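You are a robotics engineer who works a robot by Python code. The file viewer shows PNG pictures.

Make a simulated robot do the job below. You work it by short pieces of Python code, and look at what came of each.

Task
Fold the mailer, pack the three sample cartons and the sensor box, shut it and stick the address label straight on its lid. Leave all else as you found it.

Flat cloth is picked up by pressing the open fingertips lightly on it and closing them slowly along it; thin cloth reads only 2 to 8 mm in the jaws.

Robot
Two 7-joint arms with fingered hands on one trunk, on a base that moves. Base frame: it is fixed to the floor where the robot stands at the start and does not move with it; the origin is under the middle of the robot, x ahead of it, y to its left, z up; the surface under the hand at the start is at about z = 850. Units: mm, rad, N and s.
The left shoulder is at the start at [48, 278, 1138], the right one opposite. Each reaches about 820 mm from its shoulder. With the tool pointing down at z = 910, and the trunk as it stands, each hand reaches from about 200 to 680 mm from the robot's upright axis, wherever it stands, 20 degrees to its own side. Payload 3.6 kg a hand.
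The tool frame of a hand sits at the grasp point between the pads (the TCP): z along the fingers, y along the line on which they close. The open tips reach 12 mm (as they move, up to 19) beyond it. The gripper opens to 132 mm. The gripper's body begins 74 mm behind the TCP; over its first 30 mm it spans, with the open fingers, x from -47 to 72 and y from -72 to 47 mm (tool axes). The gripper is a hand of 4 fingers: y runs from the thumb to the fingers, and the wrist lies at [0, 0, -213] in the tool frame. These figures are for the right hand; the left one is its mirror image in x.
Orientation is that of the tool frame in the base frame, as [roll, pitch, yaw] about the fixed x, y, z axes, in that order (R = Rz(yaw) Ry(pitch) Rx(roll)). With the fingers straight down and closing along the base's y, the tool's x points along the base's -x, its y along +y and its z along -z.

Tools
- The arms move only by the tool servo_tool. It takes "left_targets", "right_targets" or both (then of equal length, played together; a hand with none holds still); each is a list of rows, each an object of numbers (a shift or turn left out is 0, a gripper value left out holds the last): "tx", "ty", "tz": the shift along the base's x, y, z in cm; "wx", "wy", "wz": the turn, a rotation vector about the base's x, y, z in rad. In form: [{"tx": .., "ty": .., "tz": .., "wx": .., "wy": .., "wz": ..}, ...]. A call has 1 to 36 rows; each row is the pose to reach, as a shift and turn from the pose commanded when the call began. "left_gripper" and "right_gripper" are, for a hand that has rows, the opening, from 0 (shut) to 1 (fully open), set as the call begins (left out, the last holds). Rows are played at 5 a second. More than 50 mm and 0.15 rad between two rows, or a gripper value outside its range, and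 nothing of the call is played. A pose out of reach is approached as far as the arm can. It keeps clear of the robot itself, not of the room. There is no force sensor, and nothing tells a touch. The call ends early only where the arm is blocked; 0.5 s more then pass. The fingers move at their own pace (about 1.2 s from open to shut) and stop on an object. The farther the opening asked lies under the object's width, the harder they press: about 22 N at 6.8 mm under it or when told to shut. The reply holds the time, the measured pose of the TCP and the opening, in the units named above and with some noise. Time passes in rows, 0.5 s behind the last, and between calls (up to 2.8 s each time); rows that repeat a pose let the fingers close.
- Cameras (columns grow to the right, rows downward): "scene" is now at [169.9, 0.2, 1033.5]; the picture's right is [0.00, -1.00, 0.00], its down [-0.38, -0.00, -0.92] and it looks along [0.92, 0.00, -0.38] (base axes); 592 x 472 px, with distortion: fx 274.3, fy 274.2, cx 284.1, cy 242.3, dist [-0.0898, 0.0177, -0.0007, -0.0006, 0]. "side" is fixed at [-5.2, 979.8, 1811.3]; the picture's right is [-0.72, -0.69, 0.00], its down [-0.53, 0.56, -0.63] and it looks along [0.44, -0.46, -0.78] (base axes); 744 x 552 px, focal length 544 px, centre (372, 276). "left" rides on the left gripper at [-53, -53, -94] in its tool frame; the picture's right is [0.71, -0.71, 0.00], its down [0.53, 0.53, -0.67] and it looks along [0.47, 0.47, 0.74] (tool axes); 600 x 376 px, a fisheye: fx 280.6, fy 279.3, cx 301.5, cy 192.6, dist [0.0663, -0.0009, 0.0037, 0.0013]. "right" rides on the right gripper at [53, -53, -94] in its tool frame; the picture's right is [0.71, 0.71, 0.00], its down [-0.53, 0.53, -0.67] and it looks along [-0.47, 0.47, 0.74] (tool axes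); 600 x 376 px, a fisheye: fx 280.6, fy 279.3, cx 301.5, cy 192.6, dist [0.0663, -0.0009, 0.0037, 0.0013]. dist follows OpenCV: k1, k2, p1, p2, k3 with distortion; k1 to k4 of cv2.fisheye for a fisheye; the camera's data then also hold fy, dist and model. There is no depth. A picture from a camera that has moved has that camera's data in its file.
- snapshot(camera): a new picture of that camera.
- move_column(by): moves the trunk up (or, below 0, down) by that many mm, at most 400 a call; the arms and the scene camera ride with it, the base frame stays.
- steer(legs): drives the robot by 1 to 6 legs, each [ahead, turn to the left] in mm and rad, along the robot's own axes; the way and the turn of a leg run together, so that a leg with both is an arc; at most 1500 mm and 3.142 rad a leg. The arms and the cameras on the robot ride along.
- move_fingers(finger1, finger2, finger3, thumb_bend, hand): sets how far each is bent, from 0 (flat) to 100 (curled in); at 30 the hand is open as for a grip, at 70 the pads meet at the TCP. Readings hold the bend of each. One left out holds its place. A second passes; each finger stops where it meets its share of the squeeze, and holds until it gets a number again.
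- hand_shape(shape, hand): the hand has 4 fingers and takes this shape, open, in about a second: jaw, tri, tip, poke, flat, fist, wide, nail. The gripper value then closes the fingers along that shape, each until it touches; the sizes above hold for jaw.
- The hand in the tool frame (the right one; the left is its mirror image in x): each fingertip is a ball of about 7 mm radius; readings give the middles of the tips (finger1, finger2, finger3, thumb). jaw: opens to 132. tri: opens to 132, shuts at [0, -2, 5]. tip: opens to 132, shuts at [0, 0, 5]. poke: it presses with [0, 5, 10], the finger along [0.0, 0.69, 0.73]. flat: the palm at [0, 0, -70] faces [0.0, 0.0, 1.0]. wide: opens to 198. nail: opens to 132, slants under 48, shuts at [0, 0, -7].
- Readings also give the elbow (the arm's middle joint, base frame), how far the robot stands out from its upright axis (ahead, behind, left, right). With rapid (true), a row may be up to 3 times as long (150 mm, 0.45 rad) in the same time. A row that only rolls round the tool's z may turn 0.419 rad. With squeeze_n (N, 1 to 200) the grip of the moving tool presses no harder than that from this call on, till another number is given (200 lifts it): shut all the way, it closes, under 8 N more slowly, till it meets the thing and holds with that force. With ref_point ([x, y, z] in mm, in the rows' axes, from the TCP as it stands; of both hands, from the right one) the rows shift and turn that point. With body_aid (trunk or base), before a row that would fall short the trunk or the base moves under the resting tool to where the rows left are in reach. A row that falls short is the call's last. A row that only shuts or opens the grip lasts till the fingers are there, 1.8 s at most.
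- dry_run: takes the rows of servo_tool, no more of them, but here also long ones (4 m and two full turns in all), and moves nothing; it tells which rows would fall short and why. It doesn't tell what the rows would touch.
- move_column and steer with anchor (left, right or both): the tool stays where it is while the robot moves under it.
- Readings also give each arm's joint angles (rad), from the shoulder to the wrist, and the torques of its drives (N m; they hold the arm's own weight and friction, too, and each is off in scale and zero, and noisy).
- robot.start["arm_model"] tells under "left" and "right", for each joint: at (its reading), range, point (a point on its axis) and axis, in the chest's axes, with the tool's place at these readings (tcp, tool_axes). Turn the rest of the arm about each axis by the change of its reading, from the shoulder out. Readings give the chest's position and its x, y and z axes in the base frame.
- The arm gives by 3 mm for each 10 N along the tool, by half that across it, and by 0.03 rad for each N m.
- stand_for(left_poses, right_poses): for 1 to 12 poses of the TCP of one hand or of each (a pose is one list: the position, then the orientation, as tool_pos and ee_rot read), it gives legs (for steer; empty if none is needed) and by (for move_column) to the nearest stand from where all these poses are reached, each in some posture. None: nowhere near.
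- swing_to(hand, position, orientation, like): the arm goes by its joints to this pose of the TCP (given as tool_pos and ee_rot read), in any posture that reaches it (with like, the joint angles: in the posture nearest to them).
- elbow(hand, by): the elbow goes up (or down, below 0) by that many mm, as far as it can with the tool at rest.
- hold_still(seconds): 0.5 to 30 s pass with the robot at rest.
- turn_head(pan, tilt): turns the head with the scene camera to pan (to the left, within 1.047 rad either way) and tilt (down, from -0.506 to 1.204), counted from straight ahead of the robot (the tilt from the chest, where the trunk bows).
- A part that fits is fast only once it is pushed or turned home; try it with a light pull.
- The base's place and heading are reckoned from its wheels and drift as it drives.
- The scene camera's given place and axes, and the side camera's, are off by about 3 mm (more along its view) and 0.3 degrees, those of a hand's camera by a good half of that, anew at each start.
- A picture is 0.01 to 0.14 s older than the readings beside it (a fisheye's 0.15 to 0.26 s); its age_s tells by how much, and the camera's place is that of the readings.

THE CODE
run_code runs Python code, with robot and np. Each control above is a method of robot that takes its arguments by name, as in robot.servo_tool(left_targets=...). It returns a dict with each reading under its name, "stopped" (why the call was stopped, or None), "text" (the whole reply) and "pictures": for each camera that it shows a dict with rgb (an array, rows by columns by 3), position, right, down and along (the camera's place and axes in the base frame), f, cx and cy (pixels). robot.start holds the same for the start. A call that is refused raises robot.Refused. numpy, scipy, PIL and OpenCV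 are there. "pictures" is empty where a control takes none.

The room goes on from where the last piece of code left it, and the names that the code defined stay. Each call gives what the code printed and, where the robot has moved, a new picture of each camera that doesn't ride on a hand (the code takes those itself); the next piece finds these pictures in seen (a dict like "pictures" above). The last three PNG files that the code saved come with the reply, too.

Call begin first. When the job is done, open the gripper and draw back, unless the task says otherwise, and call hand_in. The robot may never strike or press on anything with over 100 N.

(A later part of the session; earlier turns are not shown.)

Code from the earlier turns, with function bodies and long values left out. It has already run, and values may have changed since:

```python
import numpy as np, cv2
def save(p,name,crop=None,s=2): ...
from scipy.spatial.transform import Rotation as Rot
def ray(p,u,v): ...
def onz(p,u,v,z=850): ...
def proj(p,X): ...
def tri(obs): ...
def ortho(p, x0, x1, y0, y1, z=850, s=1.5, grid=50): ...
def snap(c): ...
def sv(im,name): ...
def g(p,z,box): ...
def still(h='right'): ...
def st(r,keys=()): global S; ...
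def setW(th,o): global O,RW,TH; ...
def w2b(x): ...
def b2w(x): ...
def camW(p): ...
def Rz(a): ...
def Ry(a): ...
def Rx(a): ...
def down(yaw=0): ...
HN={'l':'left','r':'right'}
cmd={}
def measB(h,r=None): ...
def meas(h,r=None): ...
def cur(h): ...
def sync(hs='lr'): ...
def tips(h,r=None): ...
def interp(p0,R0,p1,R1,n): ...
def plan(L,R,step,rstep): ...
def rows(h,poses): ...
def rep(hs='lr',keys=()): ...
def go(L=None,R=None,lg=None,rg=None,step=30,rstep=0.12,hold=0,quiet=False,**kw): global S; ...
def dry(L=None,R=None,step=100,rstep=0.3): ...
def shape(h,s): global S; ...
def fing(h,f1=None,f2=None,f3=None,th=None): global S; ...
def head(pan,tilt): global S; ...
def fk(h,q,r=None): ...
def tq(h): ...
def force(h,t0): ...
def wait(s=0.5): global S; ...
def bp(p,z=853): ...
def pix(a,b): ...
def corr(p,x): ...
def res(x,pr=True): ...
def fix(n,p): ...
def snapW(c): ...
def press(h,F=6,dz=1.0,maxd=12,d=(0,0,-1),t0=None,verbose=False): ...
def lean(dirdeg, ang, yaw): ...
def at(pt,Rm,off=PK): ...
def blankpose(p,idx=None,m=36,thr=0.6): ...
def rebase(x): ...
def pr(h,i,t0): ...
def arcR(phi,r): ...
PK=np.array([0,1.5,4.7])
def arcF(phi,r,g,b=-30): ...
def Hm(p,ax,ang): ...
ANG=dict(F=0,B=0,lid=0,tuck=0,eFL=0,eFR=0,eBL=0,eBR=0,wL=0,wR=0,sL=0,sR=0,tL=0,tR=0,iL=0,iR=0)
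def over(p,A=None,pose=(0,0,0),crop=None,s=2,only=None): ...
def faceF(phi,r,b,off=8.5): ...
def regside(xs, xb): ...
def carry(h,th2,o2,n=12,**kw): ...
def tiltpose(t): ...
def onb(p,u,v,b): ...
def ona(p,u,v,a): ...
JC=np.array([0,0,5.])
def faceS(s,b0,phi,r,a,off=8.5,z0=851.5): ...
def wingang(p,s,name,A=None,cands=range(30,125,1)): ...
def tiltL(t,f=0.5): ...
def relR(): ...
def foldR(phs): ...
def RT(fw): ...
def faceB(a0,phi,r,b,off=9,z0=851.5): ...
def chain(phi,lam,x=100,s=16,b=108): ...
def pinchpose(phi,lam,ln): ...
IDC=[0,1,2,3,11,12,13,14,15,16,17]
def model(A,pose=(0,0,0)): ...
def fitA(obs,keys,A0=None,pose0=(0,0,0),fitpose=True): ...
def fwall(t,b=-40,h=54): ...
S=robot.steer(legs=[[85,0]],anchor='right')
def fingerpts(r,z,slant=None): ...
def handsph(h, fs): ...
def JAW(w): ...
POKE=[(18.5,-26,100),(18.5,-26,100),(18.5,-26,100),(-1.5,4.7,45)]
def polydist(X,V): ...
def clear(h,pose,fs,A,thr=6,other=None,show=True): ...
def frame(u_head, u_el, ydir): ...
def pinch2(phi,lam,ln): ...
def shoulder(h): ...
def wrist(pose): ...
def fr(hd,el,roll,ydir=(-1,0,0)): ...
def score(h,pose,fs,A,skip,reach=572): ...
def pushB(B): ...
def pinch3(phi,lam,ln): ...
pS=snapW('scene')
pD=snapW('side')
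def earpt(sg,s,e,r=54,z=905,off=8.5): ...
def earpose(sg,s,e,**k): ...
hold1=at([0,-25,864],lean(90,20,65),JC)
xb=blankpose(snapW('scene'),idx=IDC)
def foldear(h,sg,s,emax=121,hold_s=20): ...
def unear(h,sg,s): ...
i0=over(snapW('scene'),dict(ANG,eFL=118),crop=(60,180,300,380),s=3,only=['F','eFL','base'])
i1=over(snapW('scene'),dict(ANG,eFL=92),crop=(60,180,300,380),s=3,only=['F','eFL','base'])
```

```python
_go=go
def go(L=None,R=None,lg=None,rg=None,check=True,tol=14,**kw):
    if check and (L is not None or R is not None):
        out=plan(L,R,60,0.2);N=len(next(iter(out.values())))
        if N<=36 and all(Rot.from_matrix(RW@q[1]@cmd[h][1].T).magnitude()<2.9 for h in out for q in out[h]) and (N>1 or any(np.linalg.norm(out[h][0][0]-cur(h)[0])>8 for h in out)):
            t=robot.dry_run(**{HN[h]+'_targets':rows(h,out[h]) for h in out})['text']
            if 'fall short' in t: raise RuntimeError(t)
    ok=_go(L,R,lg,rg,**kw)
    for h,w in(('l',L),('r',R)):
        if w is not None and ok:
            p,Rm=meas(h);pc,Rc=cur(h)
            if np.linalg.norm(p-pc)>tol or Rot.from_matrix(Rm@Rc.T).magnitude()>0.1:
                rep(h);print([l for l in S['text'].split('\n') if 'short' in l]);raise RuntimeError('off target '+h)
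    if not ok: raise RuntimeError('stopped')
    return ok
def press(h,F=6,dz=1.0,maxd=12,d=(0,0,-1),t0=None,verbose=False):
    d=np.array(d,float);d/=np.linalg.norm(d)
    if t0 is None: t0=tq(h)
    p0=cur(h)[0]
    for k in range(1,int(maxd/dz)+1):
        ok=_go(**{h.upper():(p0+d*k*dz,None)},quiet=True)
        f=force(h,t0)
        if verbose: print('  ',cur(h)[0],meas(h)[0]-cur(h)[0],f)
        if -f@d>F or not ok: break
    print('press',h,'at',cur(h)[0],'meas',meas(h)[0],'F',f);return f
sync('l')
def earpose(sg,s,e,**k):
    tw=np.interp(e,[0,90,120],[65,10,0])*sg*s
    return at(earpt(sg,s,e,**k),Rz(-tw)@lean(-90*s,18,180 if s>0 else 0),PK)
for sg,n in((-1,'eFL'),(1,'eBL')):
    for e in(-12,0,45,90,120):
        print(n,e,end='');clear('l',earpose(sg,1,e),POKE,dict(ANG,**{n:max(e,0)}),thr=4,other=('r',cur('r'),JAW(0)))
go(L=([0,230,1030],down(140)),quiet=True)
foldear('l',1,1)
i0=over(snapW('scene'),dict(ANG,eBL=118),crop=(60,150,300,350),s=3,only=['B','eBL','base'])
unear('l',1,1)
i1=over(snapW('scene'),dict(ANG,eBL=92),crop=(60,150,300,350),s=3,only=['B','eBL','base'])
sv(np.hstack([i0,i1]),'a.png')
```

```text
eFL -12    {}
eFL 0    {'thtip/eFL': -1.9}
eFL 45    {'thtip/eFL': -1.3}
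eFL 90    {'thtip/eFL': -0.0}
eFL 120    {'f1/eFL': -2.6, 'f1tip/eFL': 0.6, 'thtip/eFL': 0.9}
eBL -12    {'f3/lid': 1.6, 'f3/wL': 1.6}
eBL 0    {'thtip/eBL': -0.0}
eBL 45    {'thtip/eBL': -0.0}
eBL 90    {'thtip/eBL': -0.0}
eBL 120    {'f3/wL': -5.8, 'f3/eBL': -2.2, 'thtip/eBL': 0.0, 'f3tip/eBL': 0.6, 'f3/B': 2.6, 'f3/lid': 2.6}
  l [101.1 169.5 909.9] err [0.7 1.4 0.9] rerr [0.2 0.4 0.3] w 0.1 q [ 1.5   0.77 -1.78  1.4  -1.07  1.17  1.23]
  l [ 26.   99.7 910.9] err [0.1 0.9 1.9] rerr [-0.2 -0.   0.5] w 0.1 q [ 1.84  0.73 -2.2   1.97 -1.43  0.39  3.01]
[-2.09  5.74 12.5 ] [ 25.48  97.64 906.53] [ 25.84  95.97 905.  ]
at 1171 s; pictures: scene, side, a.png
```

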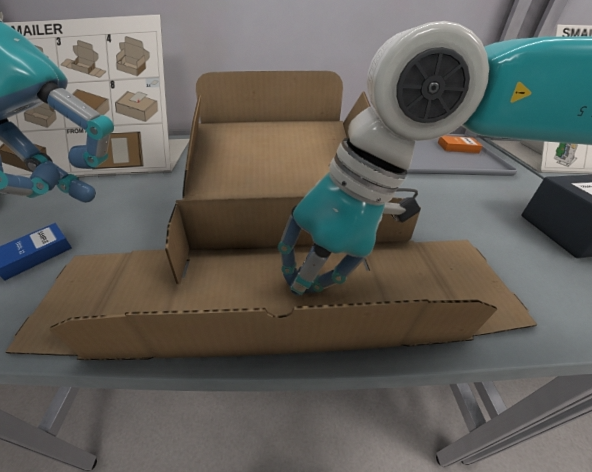

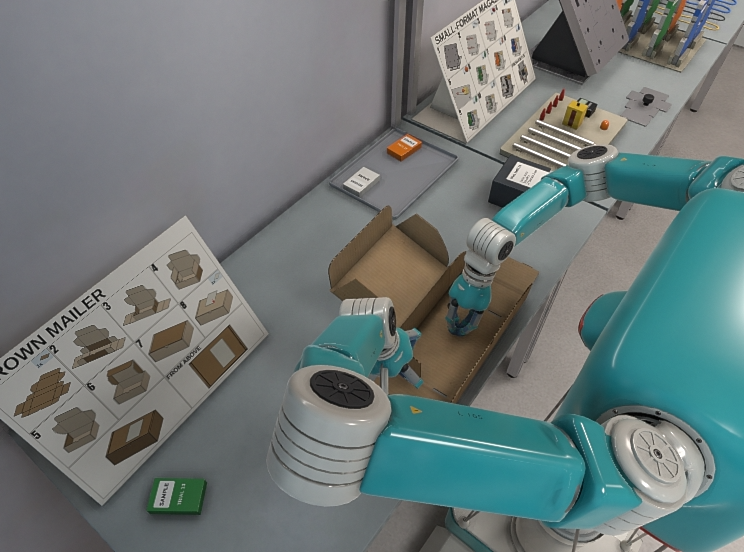

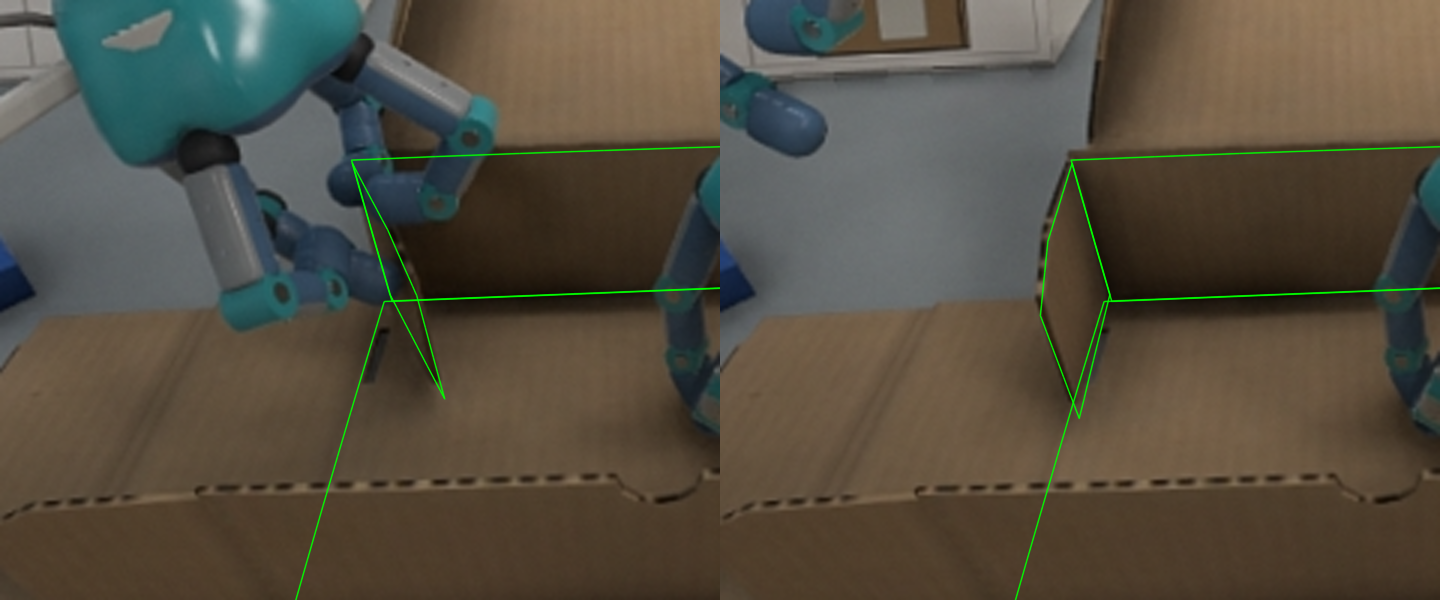

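```python
ANG['eBL']=91
def earpose(sg,s,e,**k):
    tw=np.interp(e,[0,90,120],[60,25,20])*sg*s
    return at(earpt(sg,s,e,z=907,**k),Rz(-tw)@lean(-90*s,16,180 if s>0 else 0),PK)
for e in(-12,0,45,90,120):
    print(e,end='');clear('l',earpose(-1,1,e),POKE,dict(ANG,eFL=max(e,0)),thr=5,other=('r',cur('r'),JAW(0)))
go(L=([-30,250,1010],down(90)),quiet=True);go(L=(None,down(-20)),quiet=True);go(L=([-60,220,1000],down(-100)))
foldear('l',-1,1,emax=122)
i0=over(snapW('scene'),dict(ANG,eFL=118),crop=(60,180,300,380),s=3,only=['F','eFL','base'])
unear('l',-1,1)
i1=over(snapW('scene'),dict(ANG,eFL=92),crop=(60,180,300,380),s=3,only=['F','eFL','base','eBL'])
sv(np.hstack([i0,i1]),'a.png')
```

```text
-12    {}
0    {'thtip/eFL': -1.9}
45    {'thtip/eFL': -1.4}
90    {'f1/eFL': -0.2, 'thtip/eFL': -0.0, 'f1tip/eFL': 2.7}
120    {'thtip/eFL': 1.0, 'f1tip/eFL': 2.6}
  l [ -59.3  219.3 1002. ] err [ 0.7 -0.7  2. ] rerr [ 0.2 -0.1  0.1] w 0.1 q [ 1.88  1.18 -1.96  2.44 -1.55  1.03 -1.72]
Traceback (most recent call last):
  File "code77", line 9, in <module>
    foldear('l',-1,1,emax=122)
    ~~~~~~~^^^^^^^^^^^^^^^^^^^
  File "code75", line 8, in foldear
    go(**{H:[(p[0]+[0,0,70],p[1]),p]},step=20,hold=1)
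    ~~^^^^^^^^^^^^^^^^^^^^^^^^^^^^^^^^^^^^^^^^^^^^^^^
  File "code76", line 8, in go
    if 'fall short' in t: raise RuntimeError(t)
                          ^^^^^^^^^^^^^^^^^^^^^
RuntimeError: left hand would fall short: row 1, 2, 3, 4, 5 (row 1: joint 4 at its end (1 is at the shoulder); short by 5.0 mm and 0.035 rad; the last pose is in reach with the trunk moved by 50.0 mm; with body_aid the robot looks for a place from which the rows are in reach)
left fingertips at the last pose, as now bent (base frame): [[147.0, 559.0, 938.0], [171.0, 570.0, 943.0], [161.0, 595.0, 938.0], [162.0, 574.0, 907.0]]
at 1180 s; pictures: scene, side
```

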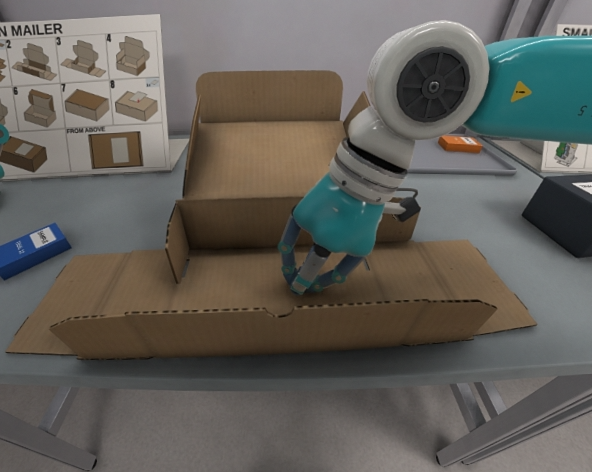

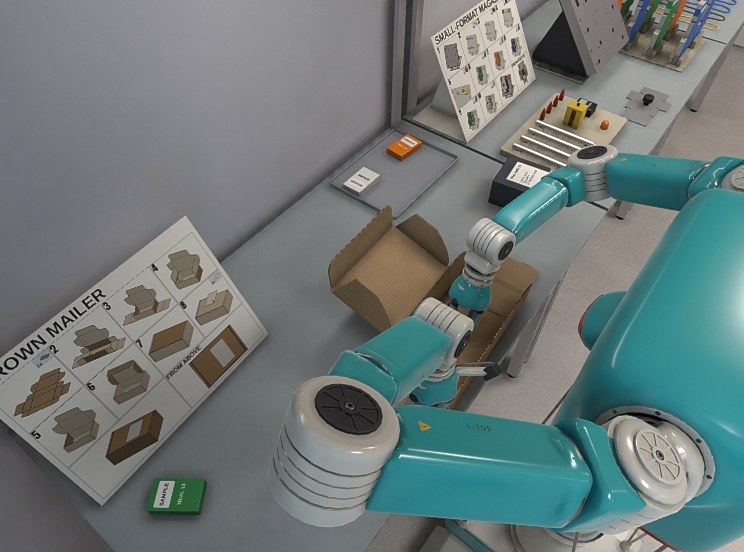

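```python
go(R=(cur('r')[0]+[0,0,110],None),quiet=True)
S=robot.steer(legs=[[-55,0]]);S=robot.move_column(by=45);sync();print(S['robot x, y, heading'],b2w(S['robot x, y, heading'][:2]+[0]),S['chest position'])
head(0,0.75)
go(R=([-30,-220,1020],down(90)),L=([-80,300,1040],down(-100)),quiet=True)
IDC=[0,1,2,3,11,12,13,14,15,16,17]
xb=blankpose(snapW('scene'),idx=IDC);xs=blankpose(snapW('side'),idx=IDC);regside(xs,xb);rebase(xb)
sv(over(snapW('scene'),dict(ANG,B=88),crop=(40,30,552,380),s=2.5),'a.png')
```

```text
[-136.9, 379.2, 0.094] [-424.3    20.66    0.  ] [-132.7, 376.0, 1264.1]
blank pose [ 1.1  -0.46 -0.14] n 5 med res 0.7696277252591521
blank pose [ 1.88  0.53 -0.  ] n 5 med res 0.2952705017995214
at 1187 s; pictures: scene, side, a.png
```

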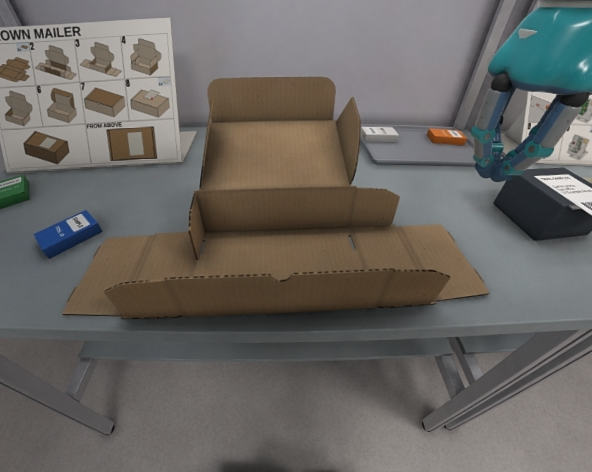

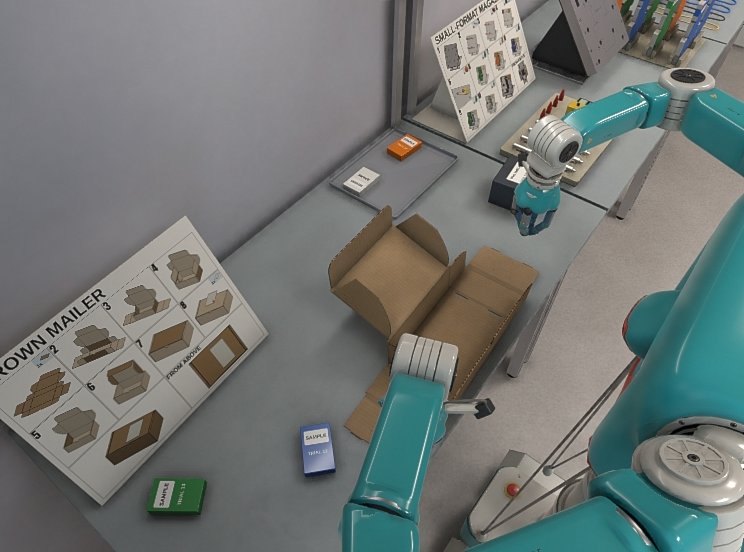

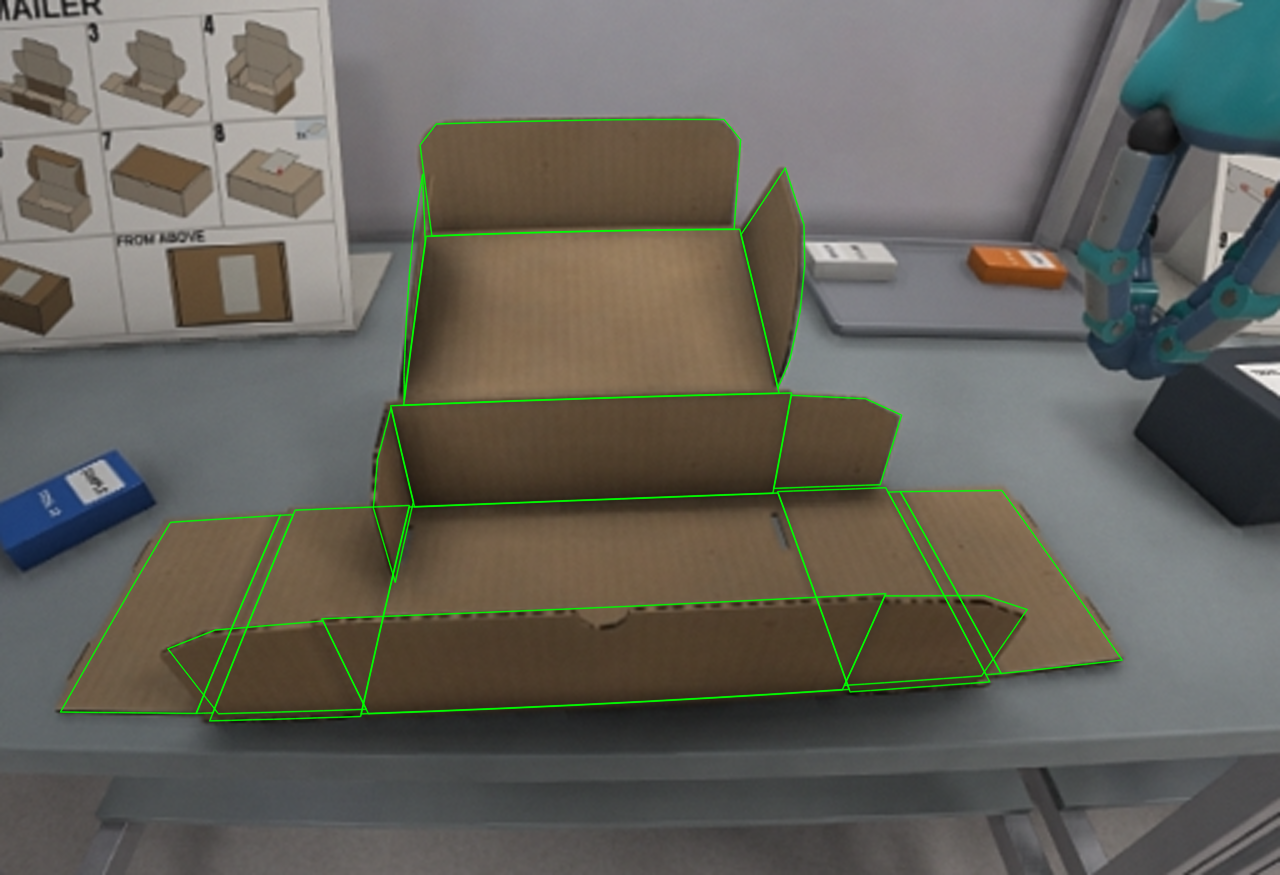

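```python
ANG.update(B=88,F=87.5,wL=104)
def hold(h,pos,Rm,F=22,approach=70):
    p=at([pos[0],pos[1],864],Rm,JC);H=h.upper()
    go(**{H:[(p[0]+[0,0,max(approach,95)],Rm)]},**{h+'g':0},quiet=True)
    go(**{H:[(p[0]+[0,0,25],Rm),(p[0]+[0,0,5],Rm)]},step=18,hold=1,quiet=True)
    press(h,F,dz=2,maxd=26)
hold('r',(0,-25),lean(90,20,65))
go(L=([-60,220,1000],down(-100)),quiet=True)
foldear('l',-1,1,emax=122)
i0=over(snapW('scene'),dict(ANG,eFL=118),crop=(90,160,300,340),s=3,only=['F','eFL','base'])
unear('l',-1,1)
i1=over(snapW('scene'),dict(ANG,eFL=92),crop=(90,160,300,340),s=3,only=['F','eFL','base','eBL'])
sv(np.hstack([i0,i1]),'a.png')
```

```text
press r at [ -0.   -26.71 855.7 ] meas [  1.17 -26.69 866.3 ] F [-3.96 -8.1  27.08]
  l [-103.   167.2  913.3] err [-2.8 -1.   2.2] rerr [-0.1 -0.2 -0.1] w 0.1 q [ 1.02  0.94 -1.53  2.35 -2.4   1.28 -1.86]
  l [-26.5 110.  913.6] err [ 0.6 12.4  2.5] rerr [ 1.7 -0.2  0.5] w 0.1 q [ 1.28  0.81 -1.62  1.97 -1.96  0.96 -2.77]
[-3.05 30.56  8.8 ] [-27.88 114.09 904.23] [-26.2   95.09 905.  ]
at 1230 s; pictures: scene, side, a.png
```

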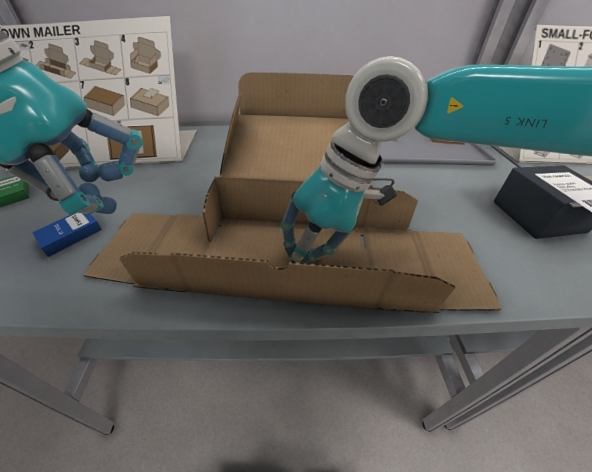

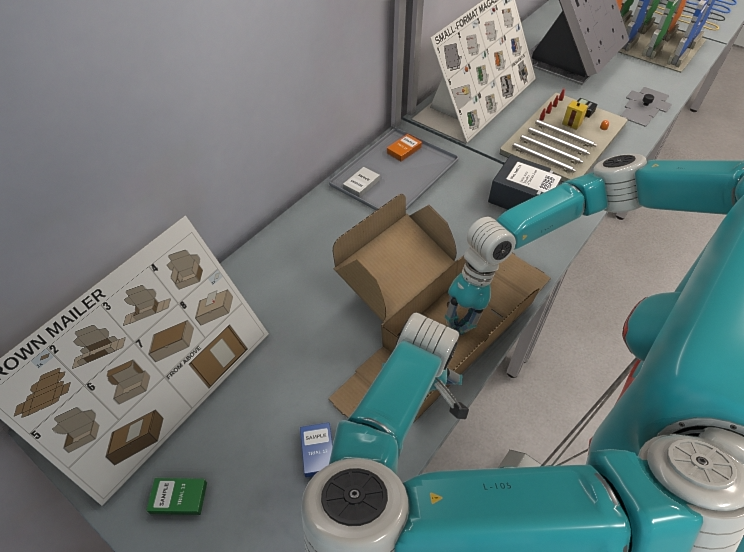

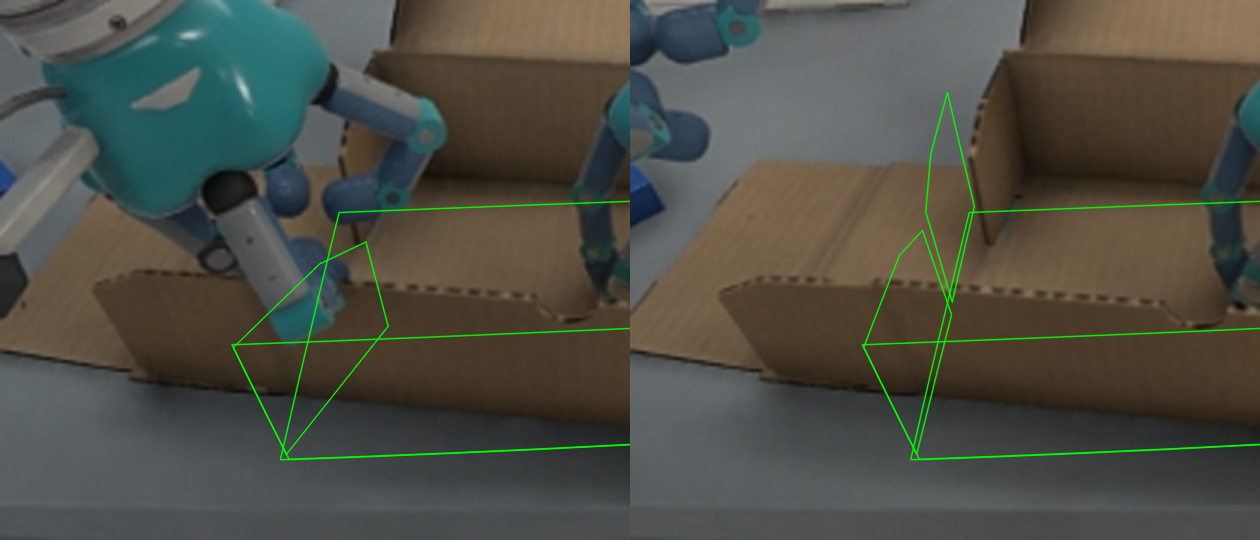

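```python
pS=snapW('scene');pD=snapW('side')
obs=[(pS,'iL',1,(83,276)),(pS,'iL',2,(132,214)),(pS,'iR',1,(499,308)),(pS,'iR',2,(461,233)),(pS,'eFL',2,(120,257)),(pS,'eFR',2,(454,286)),(pS,'eBR',2,(418,199)),(pS,'B',1,(214.5,177))]
x=fitA(obs,['F','B'],pose0=(0,0,-11));rebase(x[:3])
xb=blankpose(snapW('scene'),idx=IDC);rebase(xb)
sv(over(snapW('scene'),ANG,crop=(60,50,522,330),s=2.5),'a.png')
save(snapW('left'),'b.png')
```

```text
fit [ 14.69 -10.34  -9.08  84.62  88.28] res [ 2.  -0.   1.9  0.3 -0.5  1.1 -1.8  1.9 -0.5  0.9  0.4 -3.  -0.8  0.   0.4  0.6]
blank pose [ 0.49 -0.71 -0.08] n 6 med res 1.4432112452270403
at 1230 s; pictures: a.png, b.png
```

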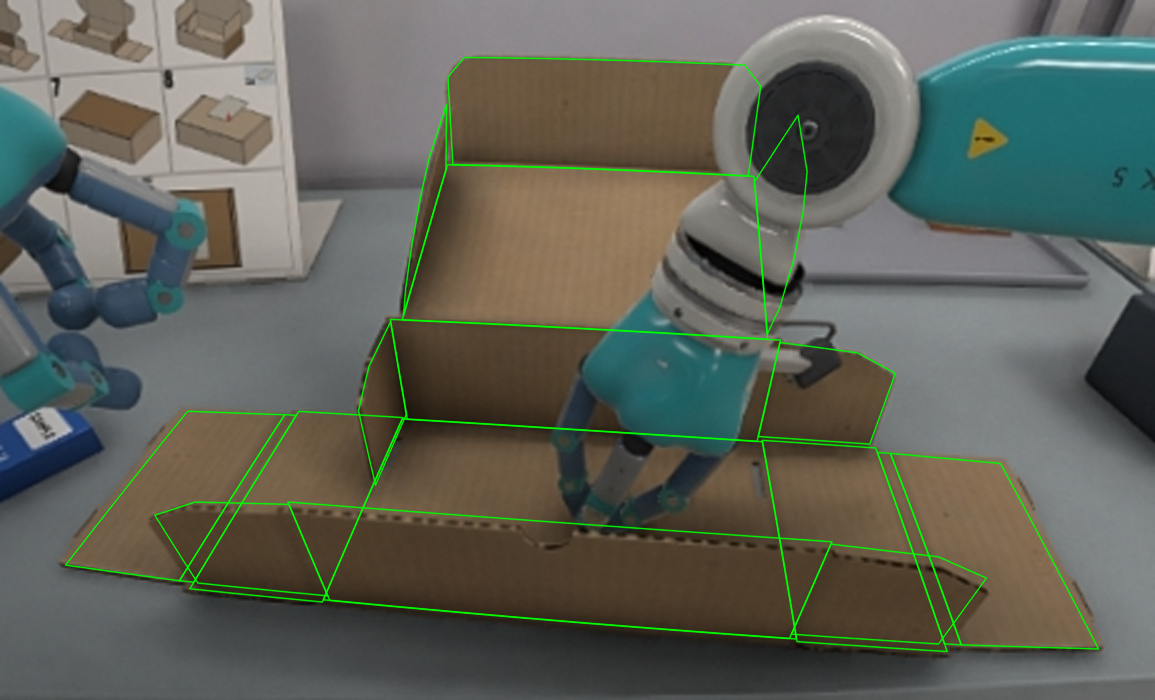

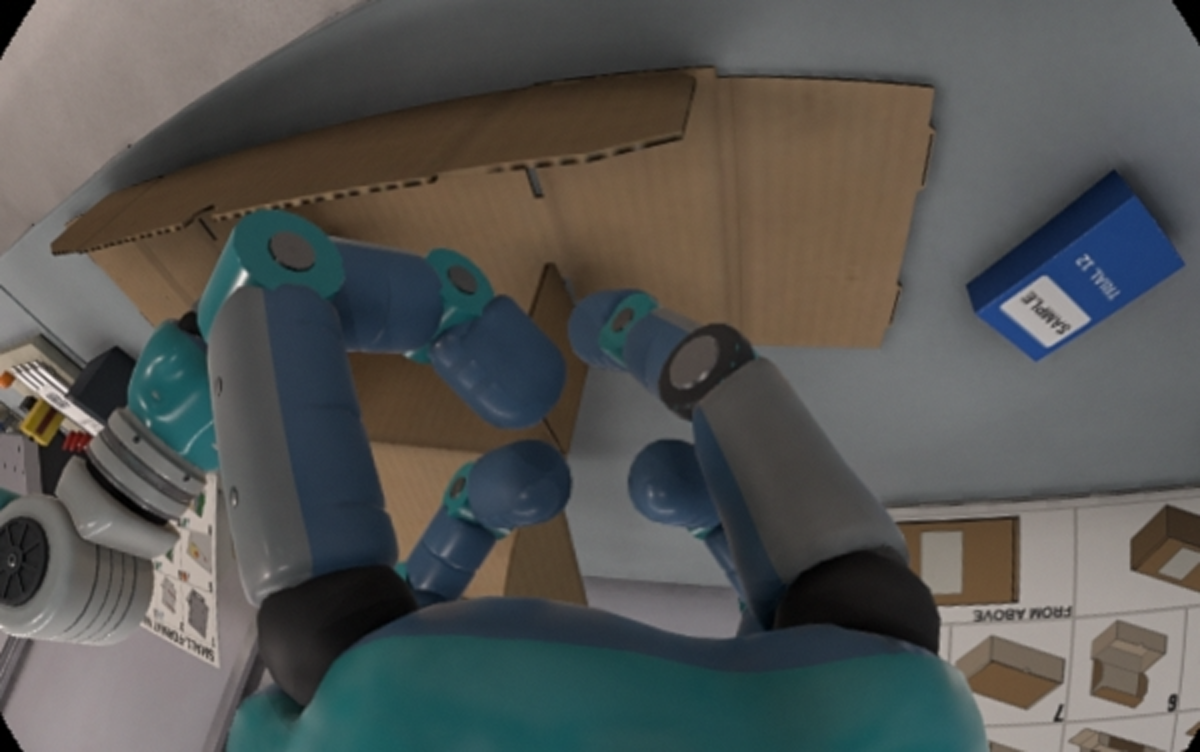

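```python
ANG.update(F=83)
def clus(h,pt,dr,ln): return at(pt,lean(dr,ln,dr+(45 if h=='l' else 135)),JC)
go(R=(cur('r')[0]+[0,0,25],None),quiet=True)
h1=at([16,-25,864],lean(90,20,65),JC)
go(R=[(h1[0]+[0,0,15],h1[1]),(h1[0]+[0,0,5],h1[1])],step=12,hold=1,quiet=True);press('r',24,dz=2,maxd=26)
go(L=([-110,230,1010],down(-30)),quiet=True)
shape('l','jaw');go(lg=0,hold=4,quiet=True)
def pushF(ph): return clus('l',faceF(ph,58,75,off=12.5),-30,np.interp(ph,[70,118],[48,35]))
for ph in(72,85,100,118):
    print(ph,end='');clear('l',pushF(ph),JAW(0),dict(ANG,F=max(ph,83)),thr=5,other=('r',h1,JAW(0)))
clear('r',h1,JAW(0),dict(ANG,F=118),thr=6)
p=pushF(70);go(L=[(p[0]+[-10,10,60],p[1]),p],step=20,hold=1)
go(L=[pushF(ph) for ph in(80,90,100,110,119)],step=4,hold=1)
pS=snapW('scene');sv(np.vstack([over(pS,dict(ANG,F=f_),crop=(100,190,480,320),s=3,only=['F','eFR','eFL']) for f_ in(112,118)]),'a.png')
```

```text
press r at [ 16.   -26.71 855.7 ] meas [ 16.24 -26.43 867.  ] F [-3.51 -5.84 26.9 ]
72    {}
85    {'f1/F': -6.0, 'f1tip/F': -4.7, 'thtip/F': 3.1, 'f2tip/F': 4.9}
100    {'f1tip/F': -2.5, 'f1/F': -1.9, 'thtip/F': 3.7, 'f2tip/F': 4.3}
118    {'f1tip/F': 0.0, 'f1/F': 3.0, 'f2tip/F': 3.6, 'thtip/F': 4.4}
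    {'f1tip/base': 1.8, 'thtip/base': 3.0, 'f1tip/table': 4.8, 'f2tip/base': 5.0, 'thtip/table': 6.0}
Traceback (most recent call last):
  File "code81", line 13, in <module>
    p=pushF(70);go(L=[(p[0]+[-10,10,60],p[1]),p],step=20,hold=1)
                ~~^^^^^^^^^^^^^^^^^^^^^^^^^^^^^^^^^^^^^^^^^^^^^^
  File "code76", line 8, in go
    if 'fall short' in t: raise RuntimeError(t)
                          ^^^^^^^^^^^^^^^^^^^^^
RuntimeError: left hand would fall short: row 6, 7, 8 (row 6: joint 4, 5 at its end (1 is at the shoulder); short by 16.0 mm and 0.105 rad; another posture of the arm reaches the last pose; with body_aid the robot looks for a place from which the rows are in reach)
left fingertips at the last pose, as now bent (base frame): [[198.0, 490.0, 905.0], [194.0, 494.0, 899.0], [190.0, 487.0, 900.0], [194.0, 484.0, 906.0]]
at 1247 s; pictures: scene, side
```

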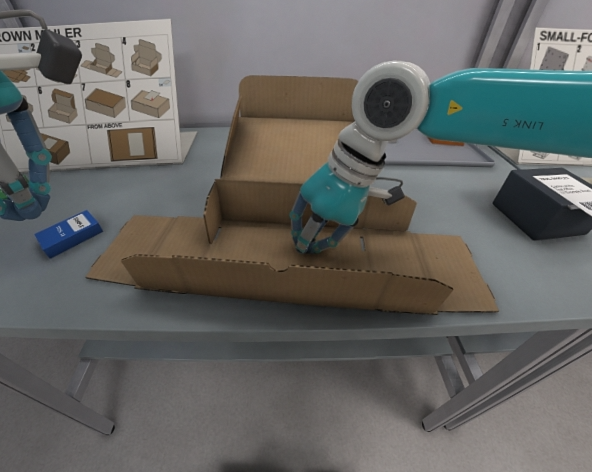

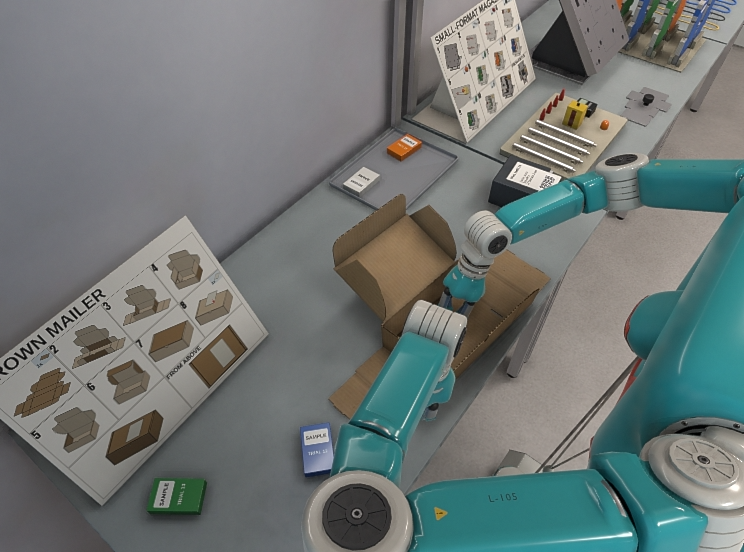

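```python
go(R=(cur('r')[0]+[0,0,25],None),quiet=True)
S=robot.steer(legs=[[-60,0]],anchor='right');sync();print(S['stopped'],b2w(S['robot x, y, heading'][:2]+[0]))
xb=blankpose(snapW('scene'),idx=IDC);rebase(xb)
go(R=[(h1[0]+[0,0,15],h1[1]),(h1[0]+[0,0,5],h1[1])],step=12,hold=1);press('r',24,dz=2,maxd=26)
shape('l','poke')
def pushF(ph): return at(faceF(ph,64,70),lean(0,15,-90),PK)
p=pushF(68);go(L=[(p[0]+[-10,30,70],p[1]),p],step=20,hold=1)
go(L=[pushF(ph) for ph in(80,90,100,110,119)],step=4,hold=1)
pS=snapW('scene');sv(np.vstack([over(pS,dict(ANG,F=f_),crop=(120,160,480,290),s=3,only=['F','eFR','eFL']) for f_ in(112,118)]),'a.png')
```

```text
None [-497.28  -47.85    0.  ]
blank pose [0.07 1.42 0.06] n 6 med res 1.9718207867590323
  r [ 15.  -25.7 874.4] err [-1.   1.   0.7] rerr [ 0.2  0.  -0.1] w 0.1 q [ 1.03  0.34 -1.11  1.13 -1.87  1.14  1.4 ]
press r at [ 16.   -26.71 853.7 ] meas [ 15.93 -25.98 866.6 ] F [-5.75 -7.91 25.76]
  l [-116.2   70.4  913.3] err [-5.2  0.4  1.5] rerr [-0.1 -0.1 -0. ] w 0.0 q [ 1.31  0.58 -1.62  1.94 -2.16  1.26 -1.49]
  l [-59.6  69.  917. ] err [-4.1 -1.   1.3] rerr [-0.1  0.  -0. ] w 0.0 q [ 1.34  0.55 -1.59  1.73 -2.06  1.19 -1.67]
at 1263 s; pictures: scene, side, a.png
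```

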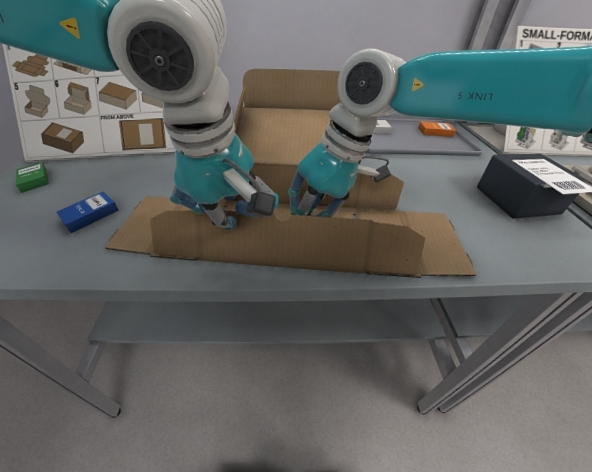

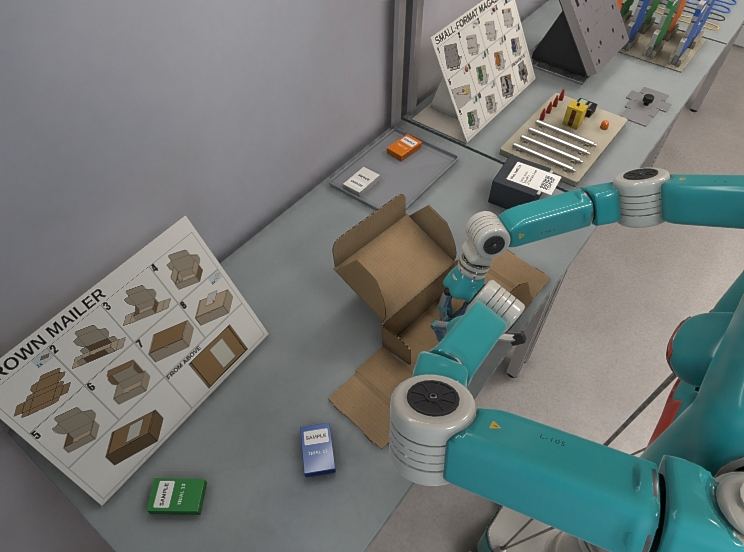

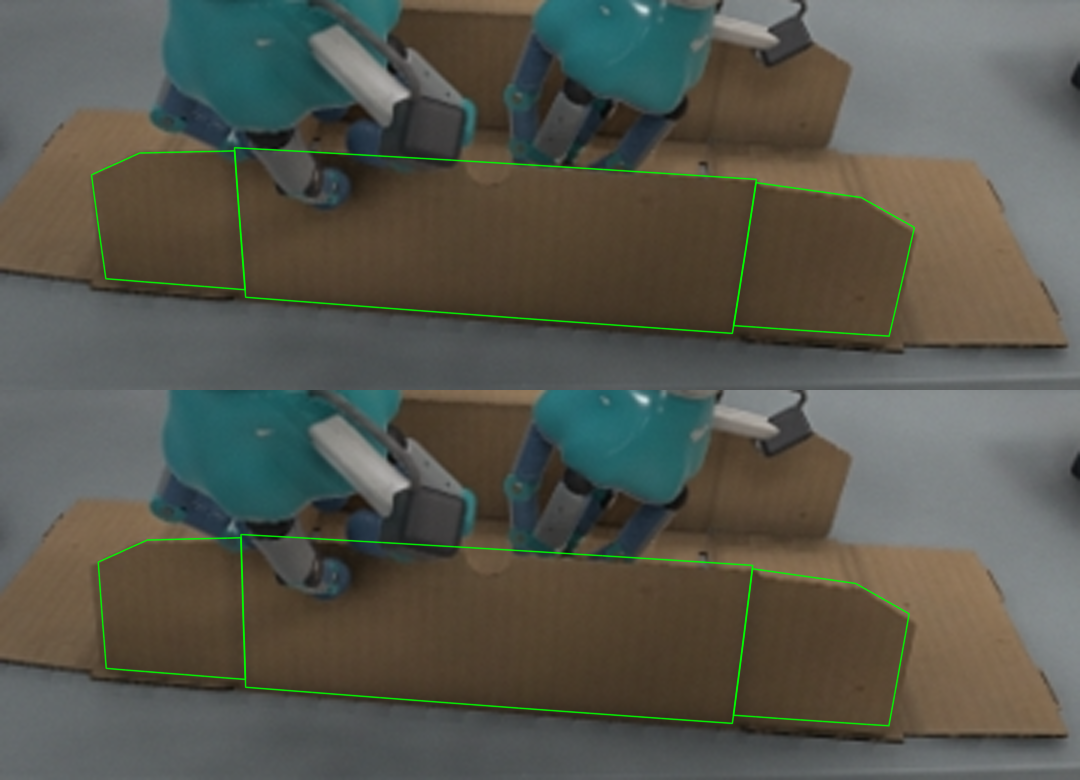

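```python
def trim(h,n=3):
    global S
    P=[];Q=[]
    for i in range(n):
        S=robot.hold_still(seconds=0.5);p,Rm=measB(h);P.append(p);Q.append(Rm)
    old=cmd[h][0].copy();cmd[h]=(np.mean(P,0),Rot.from_matrix(Q).mean().as_matrix());print('trim',h,(cmd[h][0]-old)@RW)
go(L=pushF(123),step=3,quiet=True);wait(20)
p=pushF(80);go(L=[pushF(105),pushF(90),p,(p[0]+[-20,30,50],p[1]),([-130,210,990],down(-20))],step=10,quiet=True)
shape('l','jaw');go(lg=0,hold=4,quiet=True)
pS=snapW('scene');sv(np.vstack([over(pS,dict(ANG,F=f_),crop=(120,160,480,290),s=3,only=['F','eFR','eFL']) for f_ in(86,91)]),'a.png')
def earC(h,sg,s,e,r=56,z=877):
    dr=np.interp(e,[0,90,120],[-35,-85,-95]);dr=(dr if sg<0 else 180-dr)*s
    return clus(h,earpt(sg,s,e,r=r,z=z,off=12),dr,52)
for e in(-14,0,30,60,90,120):
    print(e,end='');clear('l',earC('l',-1,1,e),JAW(0),dict(ANG,F=90,eFL=max(e,0)),thr=5,other=('r',h1,JAW(0)))
p=earC('l',-1,1,-16)
dry(L=[(p[0]+[0,0,60],p[1]),p]+[earC('l',-1,1,e) for e in(0,30,60,90,120)])
```

```text
-14    {}
0    {'f1/eFL': -3.9, 'f1tip/eFL': -3.6, 'f2tip/eFL': 3.2, 'thtip/eFL': 3.8}
30    {'f1tip/eFL': -1.8, 'f1/eFL': -1.0, 'thtip/eFL': 2.5, 'f2tip/eFL': 4.5}
60    {'f1tip/eFL': -0.2, 'thtip/eFL': 1.2, 'f1/eFL': 2.1}
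90    {'thtip/eFL': 0.0, 'f1tip/eFL': 0.9, 'th/eFL': 2.8}
120    {'thtip/eFL': -2.3, 'th/eFL': -1.7, 'f1/eBL': -1.4, 'f2/eBL': 2.3, 'f1tip/eFL': 2.8, 'f3tip/eFL': 4.2}
every row is in reach
left fingertips at the last pose, as now bent (base frame): [[282.0, 512.0, 880.0], [283.0, 517.0, 874.0], [276.0, 517.0, 874.0], [275.0, 512.0, 880.0]]
at 1295 s; pictures: scene, side, a.png
```

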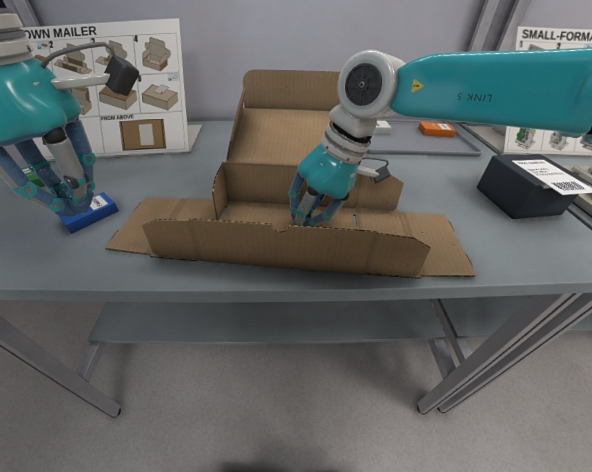

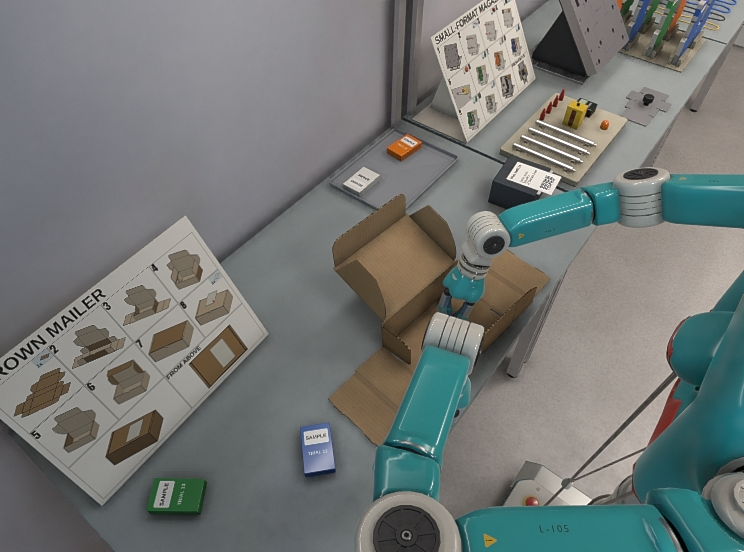

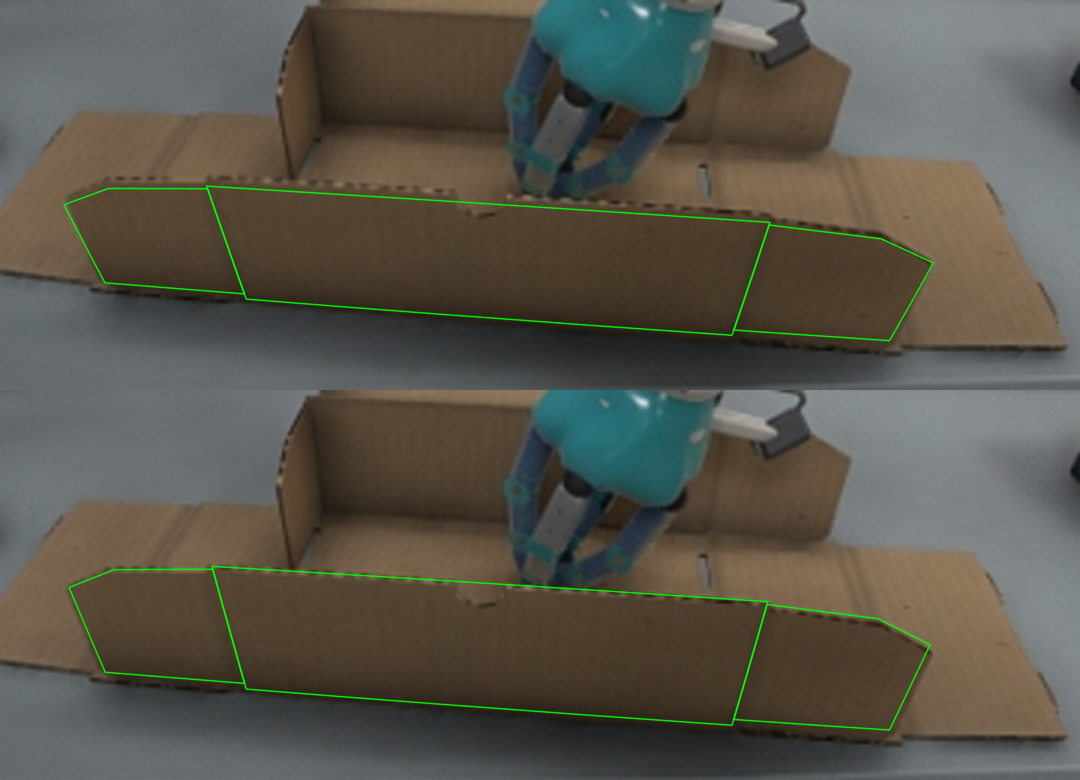

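```python
ANG.update(F=90)
def earC(h,sg,s,e,z=877):
    r=np.interp(e,[0,70,120],[58,56,47])
    dr=np.interp(e,[0,90,120],[-28,-85,-97]);dr=(dr if sg<0 else 180-dr)*s
    return clus(h,earpt(sg,s,e,r=r,z=z,off=12),dr,52)
p=earC('l',-1,1,-16)
go(L=[(p[0]+[0,0,60],p[1]),p],step=20,hold=1);trim('l');go(L=p,quiet=True)
t0=tq('l')
for e in(-5,3,10,17,25,35,45):
    go(L=earC('l',-1,1,e),step=4,quiet=True);d=meas('l')[0]-cur('l')[0];print(e,d,force('l',t0))
    if np.linalg.norm(d)>5: break
sv(over(snapW('scene'),dict(ANG,eFL=e),crop=(100,150,300,290),s=4,only=['F','eFL','base']),'a.png')
```

```text
l [-111.7  170.3  881.1] err [-4.2 -0.5  1. ] rerr [ 0.1 -0.1  0.1] w 0.1 q [ 0.08  0.76 -0.7   2.09 -2.86  0.73 -0.37]
trim l [-4.28 -0.62  1.32]
-5 [ 0.59  0.95 -0.48] [ 0.27 -0.1  -0.16]
3 [1.06 0.77 1.32] [-3.12  1.14  1.39]
10 [ 2.23  1.42 -0.08] [-1.3  -0.82 -0.64]
17 [ 0.32  0.93 -0.88] [-2.41 -1.44 -0.99]
25 [ 1.41  0.77 -0.28] [-4.71 -0.75 -0.41]
35 [ 1.99  0.07 -1.28] [-6.62 -1.55 -0.71]
45 [ 1.03 -0.54 -0.68] [-6.29 -0.37 -1.53]
at 1308 s; pictures: scene, side, a.png
```

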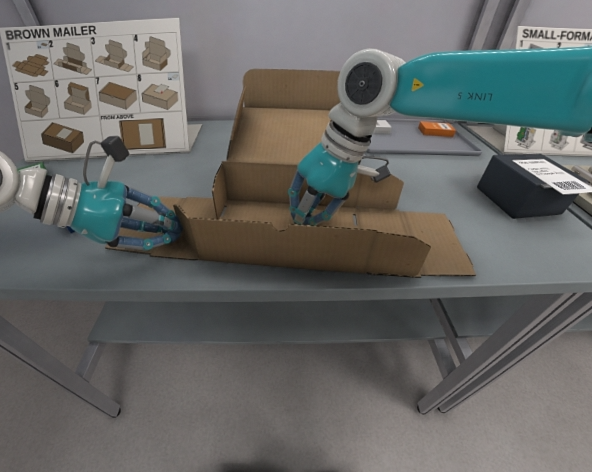

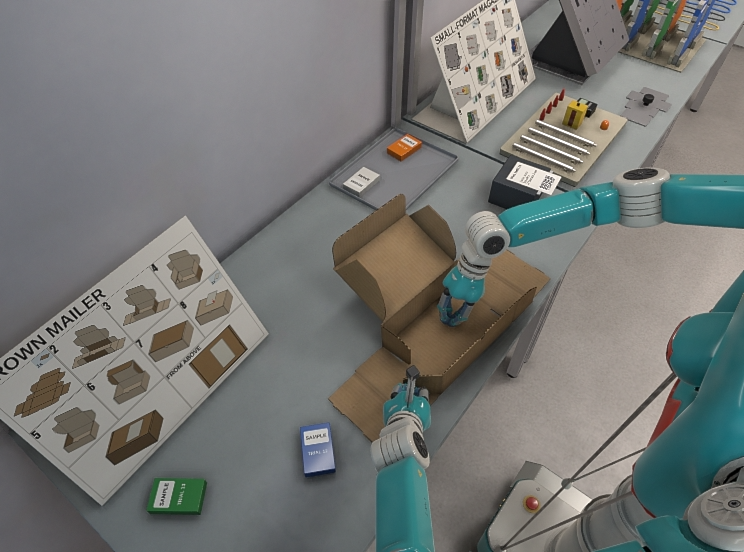

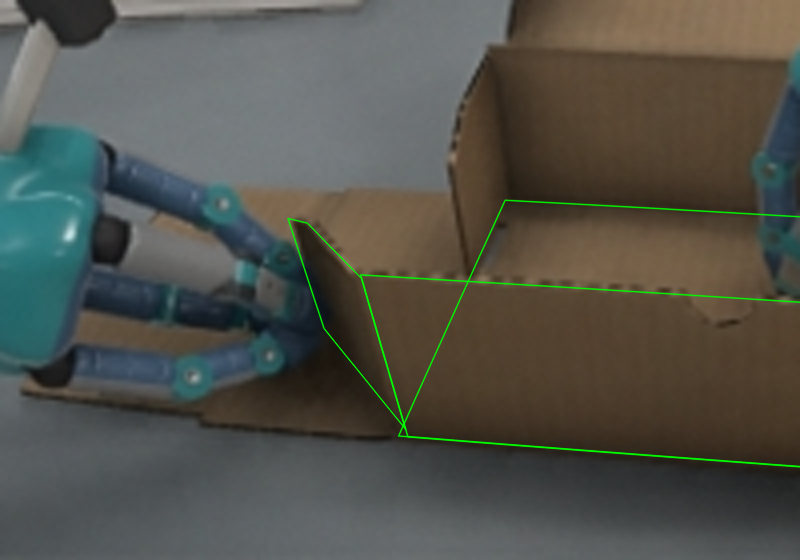

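```python
for e in(60,75,90,100,110,119):
    go(L=earC('l',-1,1,e),step=4,quiet=True);d=meas('l')[0]-cur('l')[0];print(e,d)
    if np.linalg.norm(d)>6: break
i0=over(snapW('scene'),dict(ANG,eFL=e),crop=(150,150,300,290),s=4,only=['F','eFL','base'])
wait(20)
def unearC(h,sg,s):
    p=earC(h,sg,s,85);go(**{h.upper():[earC(h,sg,s,104),p,(p[0]+[0,s*40,10],p[1]),(p[0]+[0,s*70,70],p[1])]},step=10,quiet=True)
unearC('l',-1,1)
i1=over(snapW('scene'),dict(ANG,eFL=92),crop=(150,150,300,290),s=4,only=['F','eFL','base','eBL'])
sv(np.hstack([i0,i1]),'a.png')
```

```text
60 [ 0.3   0.79 -0.58]
75 [ 1.62 -0.67 -1.38]
90 [ 1.3   0.59 -1.08]
100 [ 2.58  0.85 -0.08]
110 [ 1.42  0.68 -1.48]
119 [ 0.93 -0.96 -0.08]
at 1338 s; pictures: scene, side, a.png
```

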